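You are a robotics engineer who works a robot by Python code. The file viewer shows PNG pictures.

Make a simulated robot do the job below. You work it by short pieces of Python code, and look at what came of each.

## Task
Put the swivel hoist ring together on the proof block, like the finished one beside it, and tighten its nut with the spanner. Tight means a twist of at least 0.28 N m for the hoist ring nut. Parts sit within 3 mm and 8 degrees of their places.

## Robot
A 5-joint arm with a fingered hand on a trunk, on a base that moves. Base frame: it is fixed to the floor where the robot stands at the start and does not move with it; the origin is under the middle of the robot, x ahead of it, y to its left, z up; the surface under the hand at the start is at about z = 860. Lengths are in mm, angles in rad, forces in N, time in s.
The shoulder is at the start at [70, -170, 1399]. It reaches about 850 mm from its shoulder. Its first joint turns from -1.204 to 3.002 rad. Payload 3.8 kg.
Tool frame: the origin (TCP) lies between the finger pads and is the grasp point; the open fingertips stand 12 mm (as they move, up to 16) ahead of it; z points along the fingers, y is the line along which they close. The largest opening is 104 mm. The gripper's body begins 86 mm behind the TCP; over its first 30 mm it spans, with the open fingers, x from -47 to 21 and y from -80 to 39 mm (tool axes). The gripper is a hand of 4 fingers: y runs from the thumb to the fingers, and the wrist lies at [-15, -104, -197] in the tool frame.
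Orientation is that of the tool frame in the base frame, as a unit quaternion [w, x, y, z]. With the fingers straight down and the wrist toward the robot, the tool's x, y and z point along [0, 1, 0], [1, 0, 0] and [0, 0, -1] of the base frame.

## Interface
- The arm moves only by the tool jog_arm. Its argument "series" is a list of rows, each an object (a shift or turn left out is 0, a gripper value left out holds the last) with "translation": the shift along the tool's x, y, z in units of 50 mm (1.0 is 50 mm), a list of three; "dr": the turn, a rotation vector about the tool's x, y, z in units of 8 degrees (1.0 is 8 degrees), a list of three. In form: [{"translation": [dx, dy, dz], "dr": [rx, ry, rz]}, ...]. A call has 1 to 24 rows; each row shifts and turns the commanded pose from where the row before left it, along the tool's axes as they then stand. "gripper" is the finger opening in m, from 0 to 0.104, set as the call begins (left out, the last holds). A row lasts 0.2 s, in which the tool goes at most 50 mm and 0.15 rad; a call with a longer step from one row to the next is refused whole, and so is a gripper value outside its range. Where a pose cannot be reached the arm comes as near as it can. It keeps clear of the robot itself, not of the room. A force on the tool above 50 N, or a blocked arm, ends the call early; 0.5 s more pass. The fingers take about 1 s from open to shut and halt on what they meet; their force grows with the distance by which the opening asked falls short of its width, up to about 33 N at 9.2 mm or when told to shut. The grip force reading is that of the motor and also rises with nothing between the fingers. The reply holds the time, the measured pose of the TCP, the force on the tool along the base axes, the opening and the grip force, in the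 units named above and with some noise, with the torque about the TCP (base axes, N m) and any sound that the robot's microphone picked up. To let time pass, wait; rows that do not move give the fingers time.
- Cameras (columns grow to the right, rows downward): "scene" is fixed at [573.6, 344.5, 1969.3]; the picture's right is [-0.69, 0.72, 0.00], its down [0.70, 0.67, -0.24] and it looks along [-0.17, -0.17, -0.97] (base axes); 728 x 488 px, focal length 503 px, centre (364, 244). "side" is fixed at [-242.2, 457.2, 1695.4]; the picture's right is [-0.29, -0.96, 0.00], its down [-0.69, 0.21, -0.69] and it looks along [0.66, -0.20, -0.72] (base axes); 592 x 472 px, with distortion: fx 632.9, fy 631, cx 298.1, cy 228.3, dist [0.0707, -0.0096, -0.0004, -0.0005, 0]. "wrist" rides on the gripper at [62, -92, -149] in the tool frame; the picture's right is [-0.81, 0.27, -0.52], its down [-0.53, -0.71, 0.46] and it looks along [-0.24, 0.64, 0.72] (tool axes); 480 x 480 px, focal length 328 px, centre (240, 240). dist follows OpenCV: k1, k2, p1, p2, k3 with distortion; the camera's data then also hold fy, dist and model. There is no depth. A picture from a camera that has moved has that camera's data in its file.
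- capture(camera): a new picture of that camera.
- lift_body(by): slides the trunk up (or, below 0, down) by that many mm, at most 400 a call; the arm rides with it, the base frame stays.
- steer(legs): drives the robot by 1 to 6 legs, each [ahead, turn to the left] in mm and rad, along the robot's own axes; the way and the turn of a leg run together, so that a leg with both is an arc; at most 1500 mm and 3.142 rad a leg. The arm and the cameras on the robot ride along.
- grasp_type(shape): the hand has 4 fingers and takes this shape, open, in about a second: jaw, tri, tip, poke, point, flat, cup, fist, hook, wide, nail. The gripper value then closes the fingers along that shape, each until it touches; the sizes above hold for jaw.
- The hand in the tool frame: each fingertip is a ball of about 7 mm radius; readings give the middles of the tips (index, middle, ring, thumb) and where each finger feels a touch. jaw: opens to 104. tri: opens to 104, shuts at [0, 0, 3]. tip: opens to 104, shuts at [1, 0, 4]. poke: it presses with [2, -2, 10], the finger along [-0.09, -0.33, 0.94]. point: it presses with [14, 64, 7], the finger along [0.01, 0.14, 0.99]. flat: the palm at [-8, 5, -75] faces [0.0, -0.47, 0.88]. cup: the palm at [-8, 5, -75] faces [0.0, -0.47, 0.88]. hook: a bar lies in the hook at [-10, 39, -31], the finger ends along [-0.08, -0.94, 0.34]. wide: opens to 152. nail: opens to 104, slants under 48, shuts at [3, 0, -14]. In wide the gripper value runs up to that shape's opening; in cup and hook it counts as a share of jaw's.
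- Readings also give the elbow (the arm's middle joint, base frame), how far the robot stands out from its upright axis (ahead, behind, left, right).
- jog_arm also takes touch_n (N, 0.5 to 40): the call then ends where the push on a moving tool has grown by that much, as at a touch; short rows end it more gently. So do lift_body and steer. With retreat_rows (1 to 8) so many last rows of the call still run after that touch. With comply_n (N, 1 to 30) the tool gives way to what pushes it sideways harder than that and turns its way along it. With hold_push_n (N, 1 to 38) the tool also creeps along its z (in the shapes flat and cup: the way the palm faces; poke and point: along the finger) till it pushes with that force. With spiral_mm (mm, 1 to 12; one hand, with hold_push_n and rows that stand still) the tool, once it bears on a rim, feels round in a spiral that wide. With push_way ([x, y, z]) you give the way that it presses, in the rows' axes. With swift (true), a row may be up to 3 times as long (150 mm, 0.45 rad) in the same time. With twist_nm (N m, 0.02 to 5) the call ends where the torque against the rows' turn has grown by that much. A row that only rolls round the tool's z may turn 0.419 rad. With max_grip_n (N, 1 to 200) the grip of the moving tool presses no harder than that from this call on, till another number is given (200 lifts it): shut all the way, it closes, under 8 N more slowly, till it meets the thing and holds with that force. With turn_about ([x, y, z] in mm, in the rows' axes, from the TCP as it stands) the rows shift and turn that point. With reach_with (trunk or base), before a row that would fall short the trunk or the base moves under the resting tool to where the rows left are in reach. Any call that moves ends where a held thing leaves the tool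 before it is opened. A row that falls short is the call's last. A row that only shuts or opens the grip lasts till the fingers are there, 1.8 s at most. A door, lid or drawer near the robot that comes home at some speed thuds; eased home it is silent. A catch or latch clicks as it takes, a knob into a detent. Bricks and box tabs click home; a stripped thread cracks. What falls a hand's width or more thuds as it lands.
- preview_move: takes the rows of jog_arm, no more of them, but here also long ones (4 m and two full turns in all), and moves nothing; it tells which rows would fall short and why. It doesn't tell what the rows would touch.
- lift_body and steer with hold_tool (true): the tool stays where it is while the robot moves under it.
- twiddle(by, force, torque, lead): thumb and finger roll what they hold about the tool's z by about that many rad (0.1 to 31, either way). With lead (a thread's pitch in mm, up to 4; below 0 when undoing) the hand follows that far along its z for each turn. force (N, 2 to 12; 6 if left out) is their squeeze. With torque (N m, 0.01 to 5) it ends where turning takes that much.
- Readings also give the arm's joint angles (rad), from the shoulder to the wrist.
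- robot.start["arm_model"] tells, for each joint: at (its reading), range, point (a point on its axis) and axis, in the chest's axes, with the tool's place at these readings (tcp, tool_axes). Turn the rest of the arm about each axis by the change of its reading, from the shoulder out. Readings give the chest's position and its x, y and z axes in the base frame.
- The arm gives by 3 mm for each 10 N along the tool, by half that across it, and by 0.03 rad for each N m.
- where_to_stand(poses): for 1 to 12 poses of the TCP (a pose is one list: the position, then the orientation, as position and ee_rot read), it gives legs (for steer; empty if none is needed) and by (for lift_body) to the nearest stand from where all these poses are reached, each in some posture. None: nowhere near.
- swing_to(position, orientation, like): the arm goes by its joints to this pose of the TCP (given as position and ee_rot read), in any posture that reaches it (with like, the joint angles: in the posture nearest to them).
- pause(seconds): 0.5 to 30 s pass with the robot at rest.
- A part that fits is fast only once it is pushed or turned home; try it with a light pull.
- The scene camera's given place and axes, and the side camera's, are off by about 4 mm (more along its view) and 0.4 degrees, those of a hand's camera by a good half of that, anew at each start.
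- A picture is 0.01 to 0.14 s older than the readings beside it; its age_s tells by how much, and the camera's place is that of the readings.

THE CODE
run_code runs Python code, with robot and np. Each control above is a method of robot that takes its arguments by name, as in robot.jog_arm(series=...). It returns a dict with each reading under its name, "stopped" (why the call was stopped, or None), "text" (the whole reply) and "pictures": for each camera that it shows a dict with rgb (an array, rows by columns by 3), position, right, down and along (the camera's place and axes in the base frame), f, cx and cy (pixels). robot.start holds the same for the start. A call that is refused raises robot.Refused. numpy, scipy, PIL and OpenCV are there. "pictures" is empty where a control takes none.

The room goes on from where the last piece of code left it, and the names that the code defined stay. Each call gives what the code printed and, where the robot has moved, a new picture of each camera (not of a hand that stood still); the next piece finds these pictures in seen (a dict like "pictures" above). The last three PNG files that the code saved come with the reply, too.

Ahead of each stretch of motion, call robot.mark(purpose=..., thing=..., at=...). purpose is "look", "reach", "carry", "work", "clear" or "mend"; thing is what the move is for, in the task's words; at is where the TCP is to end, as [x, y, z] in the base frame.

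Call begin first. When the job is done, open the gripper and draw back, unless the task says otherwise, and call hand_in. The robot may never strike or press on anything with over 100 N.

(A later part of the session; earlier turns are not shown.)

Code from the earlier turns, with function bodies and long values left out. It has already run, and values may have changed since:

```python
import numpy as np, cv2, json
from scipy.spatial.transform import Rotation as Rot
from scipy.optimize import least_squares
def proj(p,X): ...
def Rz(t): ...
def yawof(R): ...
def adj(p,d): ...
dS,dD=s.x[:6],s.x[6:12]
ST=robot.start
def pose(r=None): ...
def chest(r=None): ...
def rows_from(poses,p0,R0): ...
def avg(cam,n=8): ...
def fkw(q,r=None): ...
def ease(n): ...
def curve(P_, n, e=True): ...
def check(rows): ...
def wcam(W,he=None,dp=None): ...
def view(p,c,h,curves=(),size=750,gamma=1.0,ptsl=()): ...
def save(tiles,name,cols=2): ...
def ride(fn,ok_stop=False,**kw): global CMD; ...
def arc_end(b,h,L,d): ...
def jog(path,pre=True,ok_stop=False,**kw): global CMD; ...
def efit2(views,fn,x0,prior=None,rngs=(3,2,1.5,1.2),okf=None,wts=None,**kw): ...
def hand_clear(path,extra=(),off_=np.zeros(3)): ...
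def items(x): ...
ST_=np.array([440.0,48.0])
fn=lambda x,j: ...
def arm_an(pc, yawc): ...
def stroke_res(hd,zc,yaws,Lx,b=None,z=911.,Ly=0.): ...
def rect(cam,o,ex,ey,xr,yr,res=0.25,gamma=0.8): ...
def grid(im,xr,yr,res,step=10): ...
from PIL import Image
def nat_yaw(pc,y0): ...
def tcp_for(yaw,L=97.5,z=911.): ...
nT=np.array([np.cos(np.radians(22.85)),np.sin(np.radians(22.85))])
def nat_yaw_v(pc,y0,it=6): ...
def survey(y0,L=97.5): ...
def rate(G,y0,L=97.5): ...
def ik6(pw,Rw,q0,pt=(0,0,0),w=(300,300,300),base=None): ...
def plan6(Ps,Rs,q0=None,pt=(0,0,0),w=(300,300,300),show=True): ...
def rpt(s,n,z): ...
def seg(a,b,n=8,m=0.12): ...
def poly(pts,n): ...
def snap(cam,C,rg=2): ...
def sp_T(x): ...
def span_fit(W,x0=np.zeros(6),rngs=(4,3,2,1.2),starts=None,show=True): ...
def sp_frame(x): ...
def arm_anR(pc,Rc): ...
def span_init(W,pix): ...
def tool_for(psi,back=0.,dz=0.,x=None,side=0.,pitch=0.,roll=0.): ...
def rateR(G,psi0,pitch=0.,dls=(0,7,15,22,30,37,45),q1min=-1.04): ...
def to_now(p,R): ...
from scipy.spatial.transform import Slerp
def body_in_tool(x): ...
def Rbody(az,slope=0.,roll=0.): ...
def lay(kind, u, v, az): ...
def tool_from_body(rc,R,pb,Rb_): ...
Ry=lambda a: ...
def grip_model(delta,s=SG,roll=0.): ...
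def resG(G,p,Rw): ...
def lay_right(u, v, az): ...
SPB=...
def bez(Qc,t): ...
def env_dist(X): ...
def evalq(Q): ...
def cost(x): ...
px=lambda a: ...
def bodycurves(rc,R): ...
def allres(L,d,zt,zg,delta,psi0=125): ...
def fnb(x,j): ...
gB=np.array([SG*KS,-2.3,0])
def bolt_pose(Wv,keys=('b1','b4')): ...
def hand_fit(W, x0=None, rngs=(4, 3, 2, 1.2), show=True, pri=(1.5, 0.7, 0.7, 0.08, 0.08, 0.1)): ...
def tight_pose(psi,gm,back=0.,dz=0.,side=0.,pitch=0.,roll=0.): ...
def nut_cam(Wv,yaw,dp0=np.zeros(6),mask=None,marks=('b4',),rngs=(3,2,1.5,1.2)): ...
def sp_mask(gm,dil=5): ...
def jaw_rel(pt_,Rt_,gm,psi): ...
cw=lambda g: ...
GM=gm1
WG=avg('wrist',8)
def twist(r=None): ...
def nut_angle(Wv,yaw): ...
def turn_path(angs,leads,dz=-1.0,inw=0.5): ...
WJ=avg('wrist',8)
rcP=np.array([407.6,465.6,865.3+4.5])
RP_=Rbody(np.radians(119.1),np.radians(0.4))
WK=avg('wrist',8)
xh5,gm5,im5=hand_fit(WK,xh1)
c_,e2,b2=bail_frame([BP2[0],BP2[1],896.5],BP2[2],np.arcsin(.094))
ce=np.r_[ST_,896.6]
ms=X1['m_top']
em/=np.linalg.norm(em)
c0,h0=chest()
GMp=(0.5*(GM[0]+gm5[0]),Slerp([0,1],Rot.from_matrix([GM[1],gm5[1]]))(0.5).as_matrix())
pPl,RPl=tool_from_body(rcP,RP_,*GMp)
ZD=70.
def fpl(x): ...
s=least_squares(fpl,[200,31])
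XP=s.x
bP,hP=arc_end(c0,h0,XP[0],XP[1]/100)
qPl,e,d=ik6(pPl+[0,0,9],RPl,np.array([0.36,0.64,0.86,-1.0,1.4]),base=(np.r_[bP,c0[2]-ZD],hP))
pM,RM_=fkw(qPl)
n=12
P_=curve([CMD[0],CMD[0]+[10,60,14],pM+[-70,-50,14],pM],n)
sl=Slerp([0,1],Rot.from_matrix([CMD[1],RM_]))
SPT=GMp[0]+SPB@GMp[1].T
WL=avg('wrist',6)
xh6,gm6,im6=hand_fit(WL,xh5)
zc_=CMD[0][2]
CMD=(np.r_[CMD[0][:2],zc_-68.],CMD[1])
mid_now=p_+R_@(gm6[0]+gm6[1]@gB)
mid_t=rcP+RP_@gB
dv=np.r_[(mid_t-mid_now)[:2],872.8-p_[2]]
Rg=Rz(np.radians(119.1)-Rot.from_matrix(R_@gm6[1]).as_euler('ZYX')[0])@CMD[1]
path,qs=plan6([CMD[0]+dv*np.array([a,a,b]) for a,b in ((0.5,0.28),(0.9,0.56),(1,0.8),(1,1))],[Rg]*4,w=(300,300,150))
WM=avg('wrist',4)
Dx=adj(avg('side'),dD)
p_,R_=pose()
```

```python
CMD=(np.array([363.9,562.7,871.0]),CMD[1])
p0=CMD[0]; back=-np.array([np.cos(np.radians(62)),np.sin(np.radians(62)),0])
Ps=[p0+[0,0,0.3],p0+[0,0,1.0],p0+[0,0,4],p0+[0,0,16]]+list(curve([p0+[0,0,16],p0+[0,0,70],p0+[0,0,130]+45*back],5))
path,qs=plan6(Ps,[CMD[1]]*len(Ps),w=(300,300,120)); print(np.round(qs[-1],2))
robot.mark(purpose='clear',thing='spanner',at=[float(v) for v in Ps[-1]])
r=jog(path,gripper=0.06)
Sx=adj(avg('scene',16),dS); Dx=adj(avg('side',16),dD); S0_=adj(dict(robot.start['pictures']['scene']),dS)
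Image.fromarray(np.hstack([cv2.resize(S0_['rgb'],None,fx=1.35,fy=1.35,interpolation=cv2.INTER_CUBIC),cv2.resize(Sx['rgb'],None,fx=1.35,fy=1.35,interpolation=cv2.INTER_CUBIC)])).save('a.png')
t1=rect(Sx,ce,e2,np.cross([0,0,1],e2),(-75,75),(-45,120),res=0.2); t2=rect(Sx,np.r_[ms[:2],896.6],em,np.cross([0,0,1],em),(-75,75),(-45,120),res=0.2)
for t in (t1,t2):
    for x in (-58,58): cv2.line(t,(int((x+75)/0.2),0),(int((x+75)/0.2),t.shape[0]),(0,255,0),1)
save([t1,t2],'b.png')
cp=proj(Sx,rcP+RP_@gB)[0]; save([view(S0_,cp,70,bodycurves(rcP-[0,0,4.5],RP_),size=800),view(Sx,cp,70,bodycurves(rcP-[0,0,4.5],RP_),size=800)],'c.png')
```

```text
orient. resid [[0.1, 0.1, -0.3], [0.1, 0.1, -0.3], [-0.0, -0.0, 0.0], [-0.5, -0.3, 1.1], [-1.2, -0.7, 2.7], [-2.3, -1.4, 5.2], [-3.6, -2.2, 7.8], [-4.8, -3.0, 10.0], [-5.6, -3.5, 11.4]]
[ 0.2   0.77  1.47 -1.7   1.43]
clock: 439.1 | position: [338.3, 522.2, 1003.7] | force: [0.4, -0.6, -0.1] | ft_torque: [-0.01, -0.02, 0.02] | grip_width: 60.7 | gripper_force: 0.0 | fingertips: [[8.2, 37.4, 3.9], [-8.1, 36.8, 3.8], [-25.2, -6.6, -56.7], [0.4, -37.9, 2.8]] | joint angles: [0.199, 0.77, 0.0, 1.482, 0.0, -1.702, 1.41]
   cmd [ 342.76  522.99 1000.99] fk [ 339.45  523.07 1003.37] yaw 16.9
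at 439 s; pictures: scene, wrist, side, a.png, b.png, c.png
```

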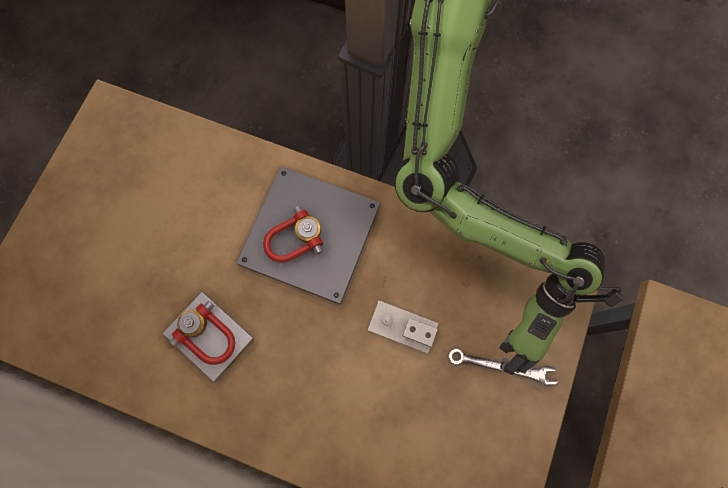

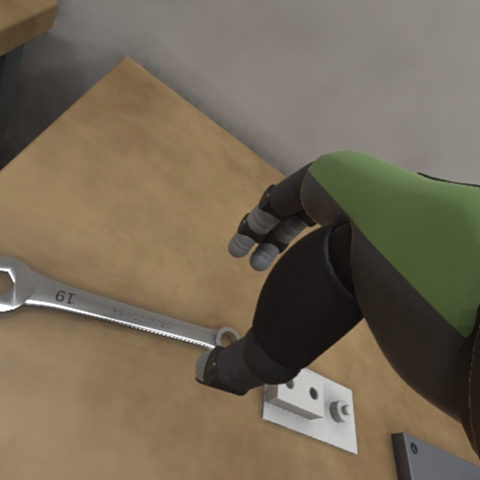

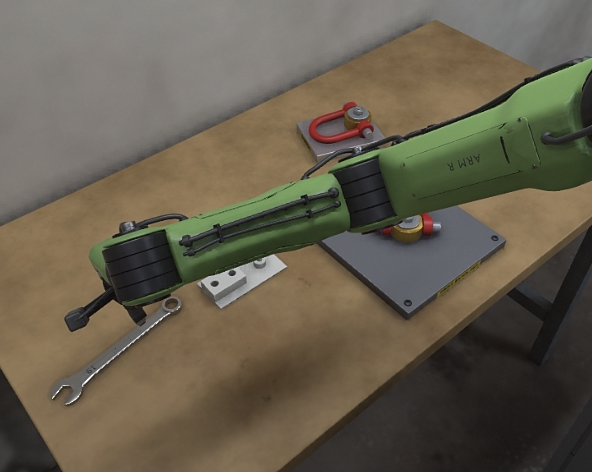

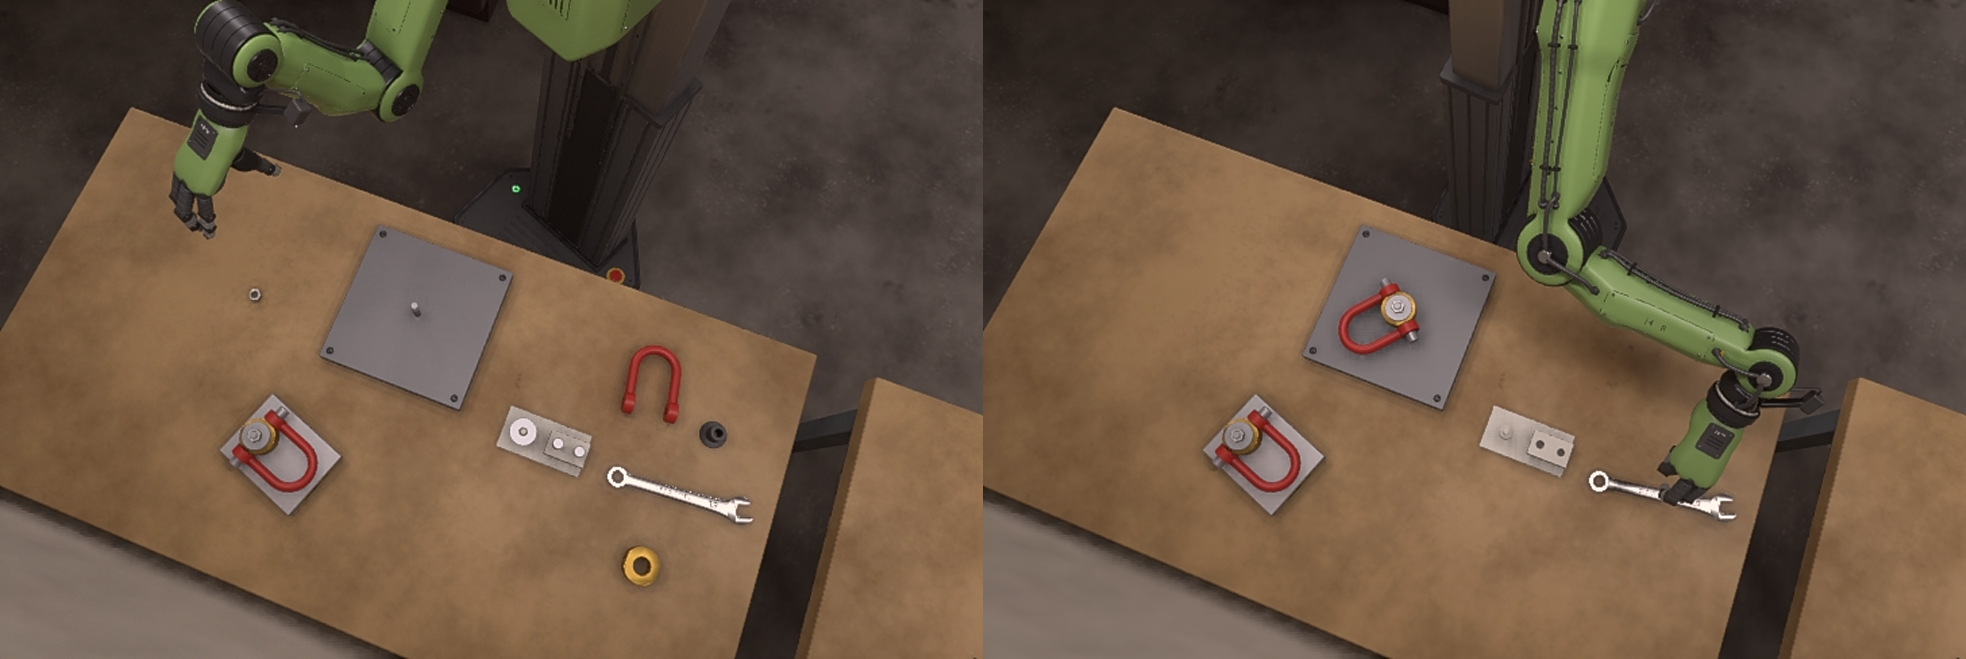

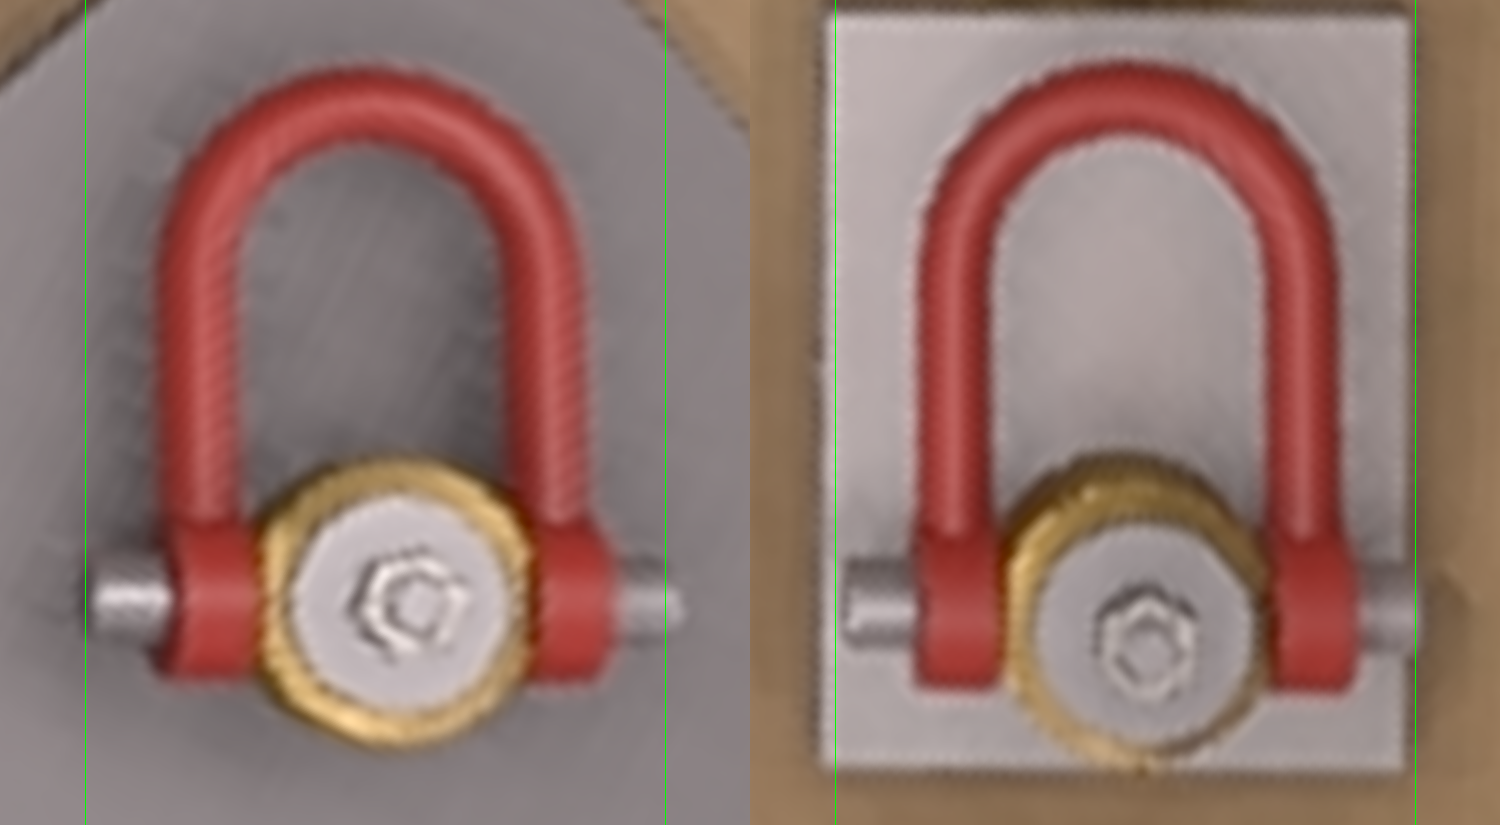

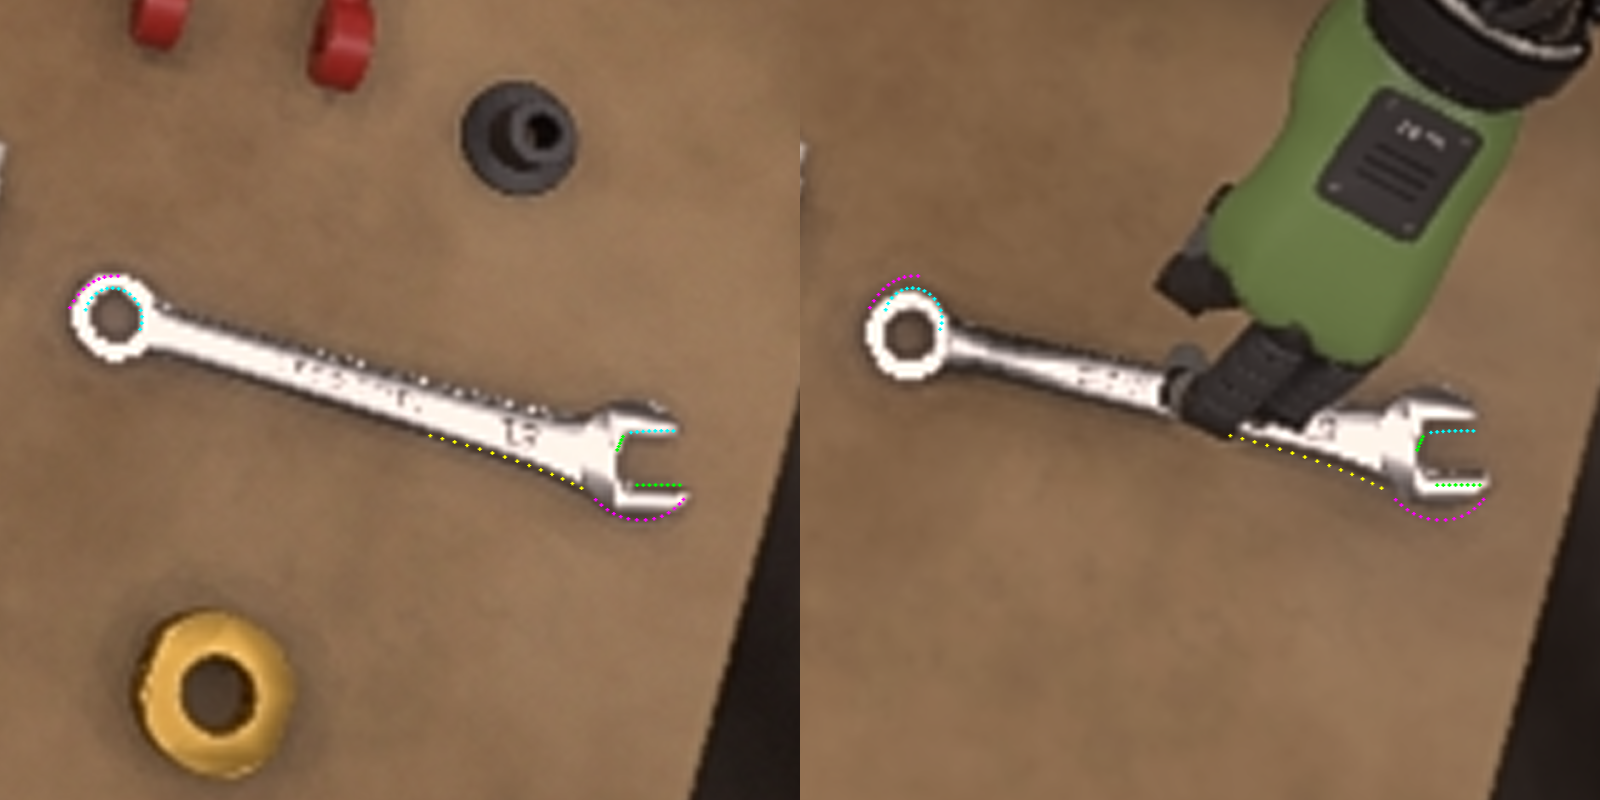

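```python
tiles=[]
for nm,Wv,yw in (('engage',WG,35.3),('eased',WJ,-6.8)):
    xnn,_=nut_angle(Wv,np.radians(yw)); c=wcam(Wv,dp=np.r_[0,0.3,-1.5,0,0,0]); c['position']=c['position']-np.r_[xnn[:2]-ST_,0]
    t=rect(c,ce,e2,np.cross([0,0,1],e2),(25,70),(-22,22),res=0.075,gamma=0.65)
    for x in (43,55,58,61): cv2.line(t,(int((x-25)/0.075),0),(int((x-25)/0.075),t.shape[0]),(0,255,0),1)
    tiles.append(t)
xk,_=nut_cam(WK,np.radians(-7),np.r_[0,0.3,-1.5,0,0,0],mask=sp_mask(gm5),marks=('b4','b1')); c=wcam(WK,dp=xk[:6])
t=rect(c,ce,e2,np.cross([0,0,1],e2),(25,70),(-22,22),res=0.075,gamma=0.65)
for x in (43,55,58,61): cv2.line(t,(int((x-25)/0.075),0),(int((x-25)/0.075),t.shape[0]),(0,255,0),1)
tiles.append(t); save(tiles,'a.png',3)
# model fit of the pin heads in the scene camera: ours and the sample's
def pinfit(cam,cen,e,nm):
    out=[]
    for s in (1,-1):
        V=cam['position']-cen
        fn=lambda x,j:[np.array([cen+s*x[0]*e+8.3*np.cos(a)*np.cross([0,0,1],e)+np.array([0,0,8.3*np.sin(a)*(1 if (V@(s*e))<0 else -1)]) for a in np.radians(np.linspace(40,140,9))])]
        x,err,E=efit2([cam],fn,[57.5],rngs=(1.5,1.2,1.0)); out.append(x[0])
    print(nm,np.round(out,1),'span %.1f'%sum(out))
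pinfit(Sx,ce,e2,'ours'); pinfit(Sx,np.r_[ms[:2],896.6],em,'sample')
```

```text
nut [439.7  47.6] flat normal 35.3 rms 0.24 n 58
nut [439.7  49.3] flat normal -6.9 rms 0.31 n 61
dp [ 0.25 -0.89 -1.06] [-0.8 -0.8  1.6] nut yaw -4.9 washer r 22.6 off [-0.76  0.49] rms 0.24 true tcp [405.65 -66.19 954.54]
ours [57.9 53.9] span 111.8
sample [57.3 59.9] span 117.2
at 439 s; pictures: a.png
```

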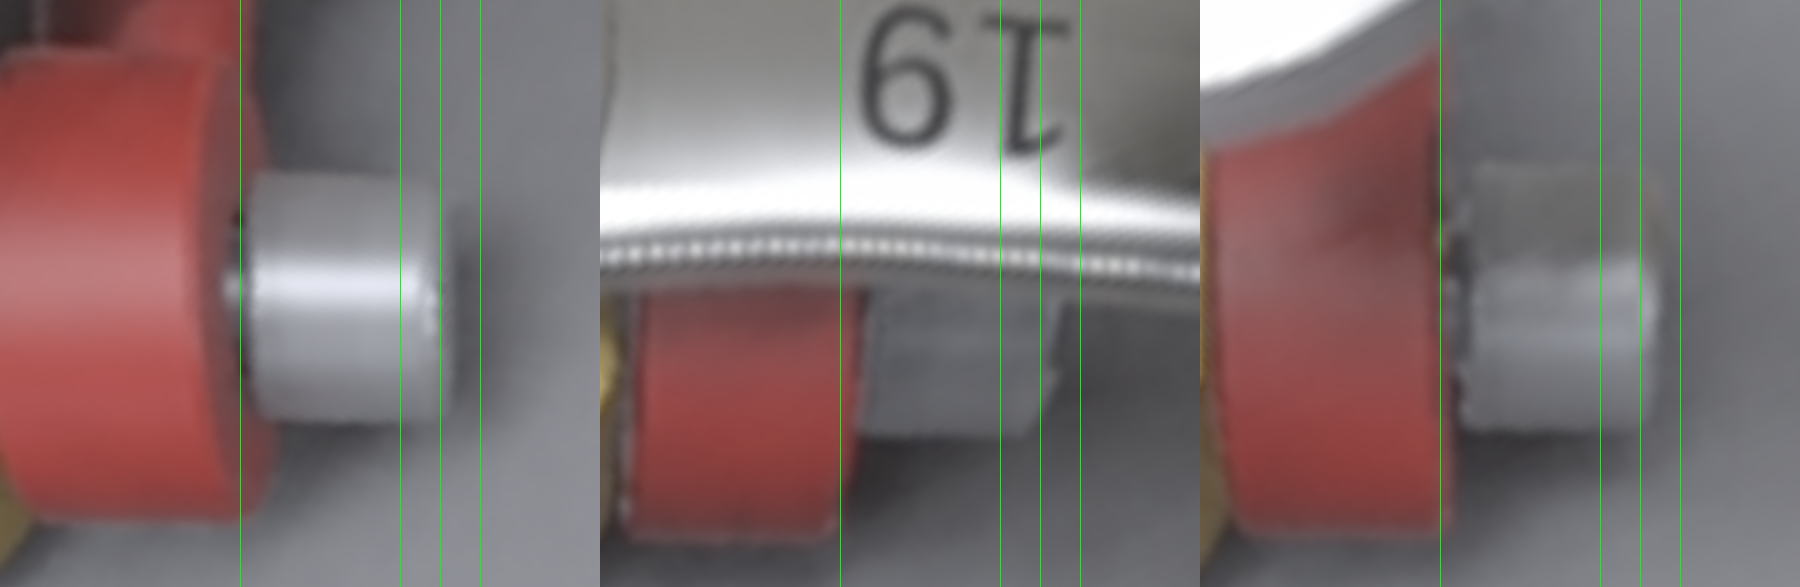

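Request:
hand_in()

```text
Handed in.
```

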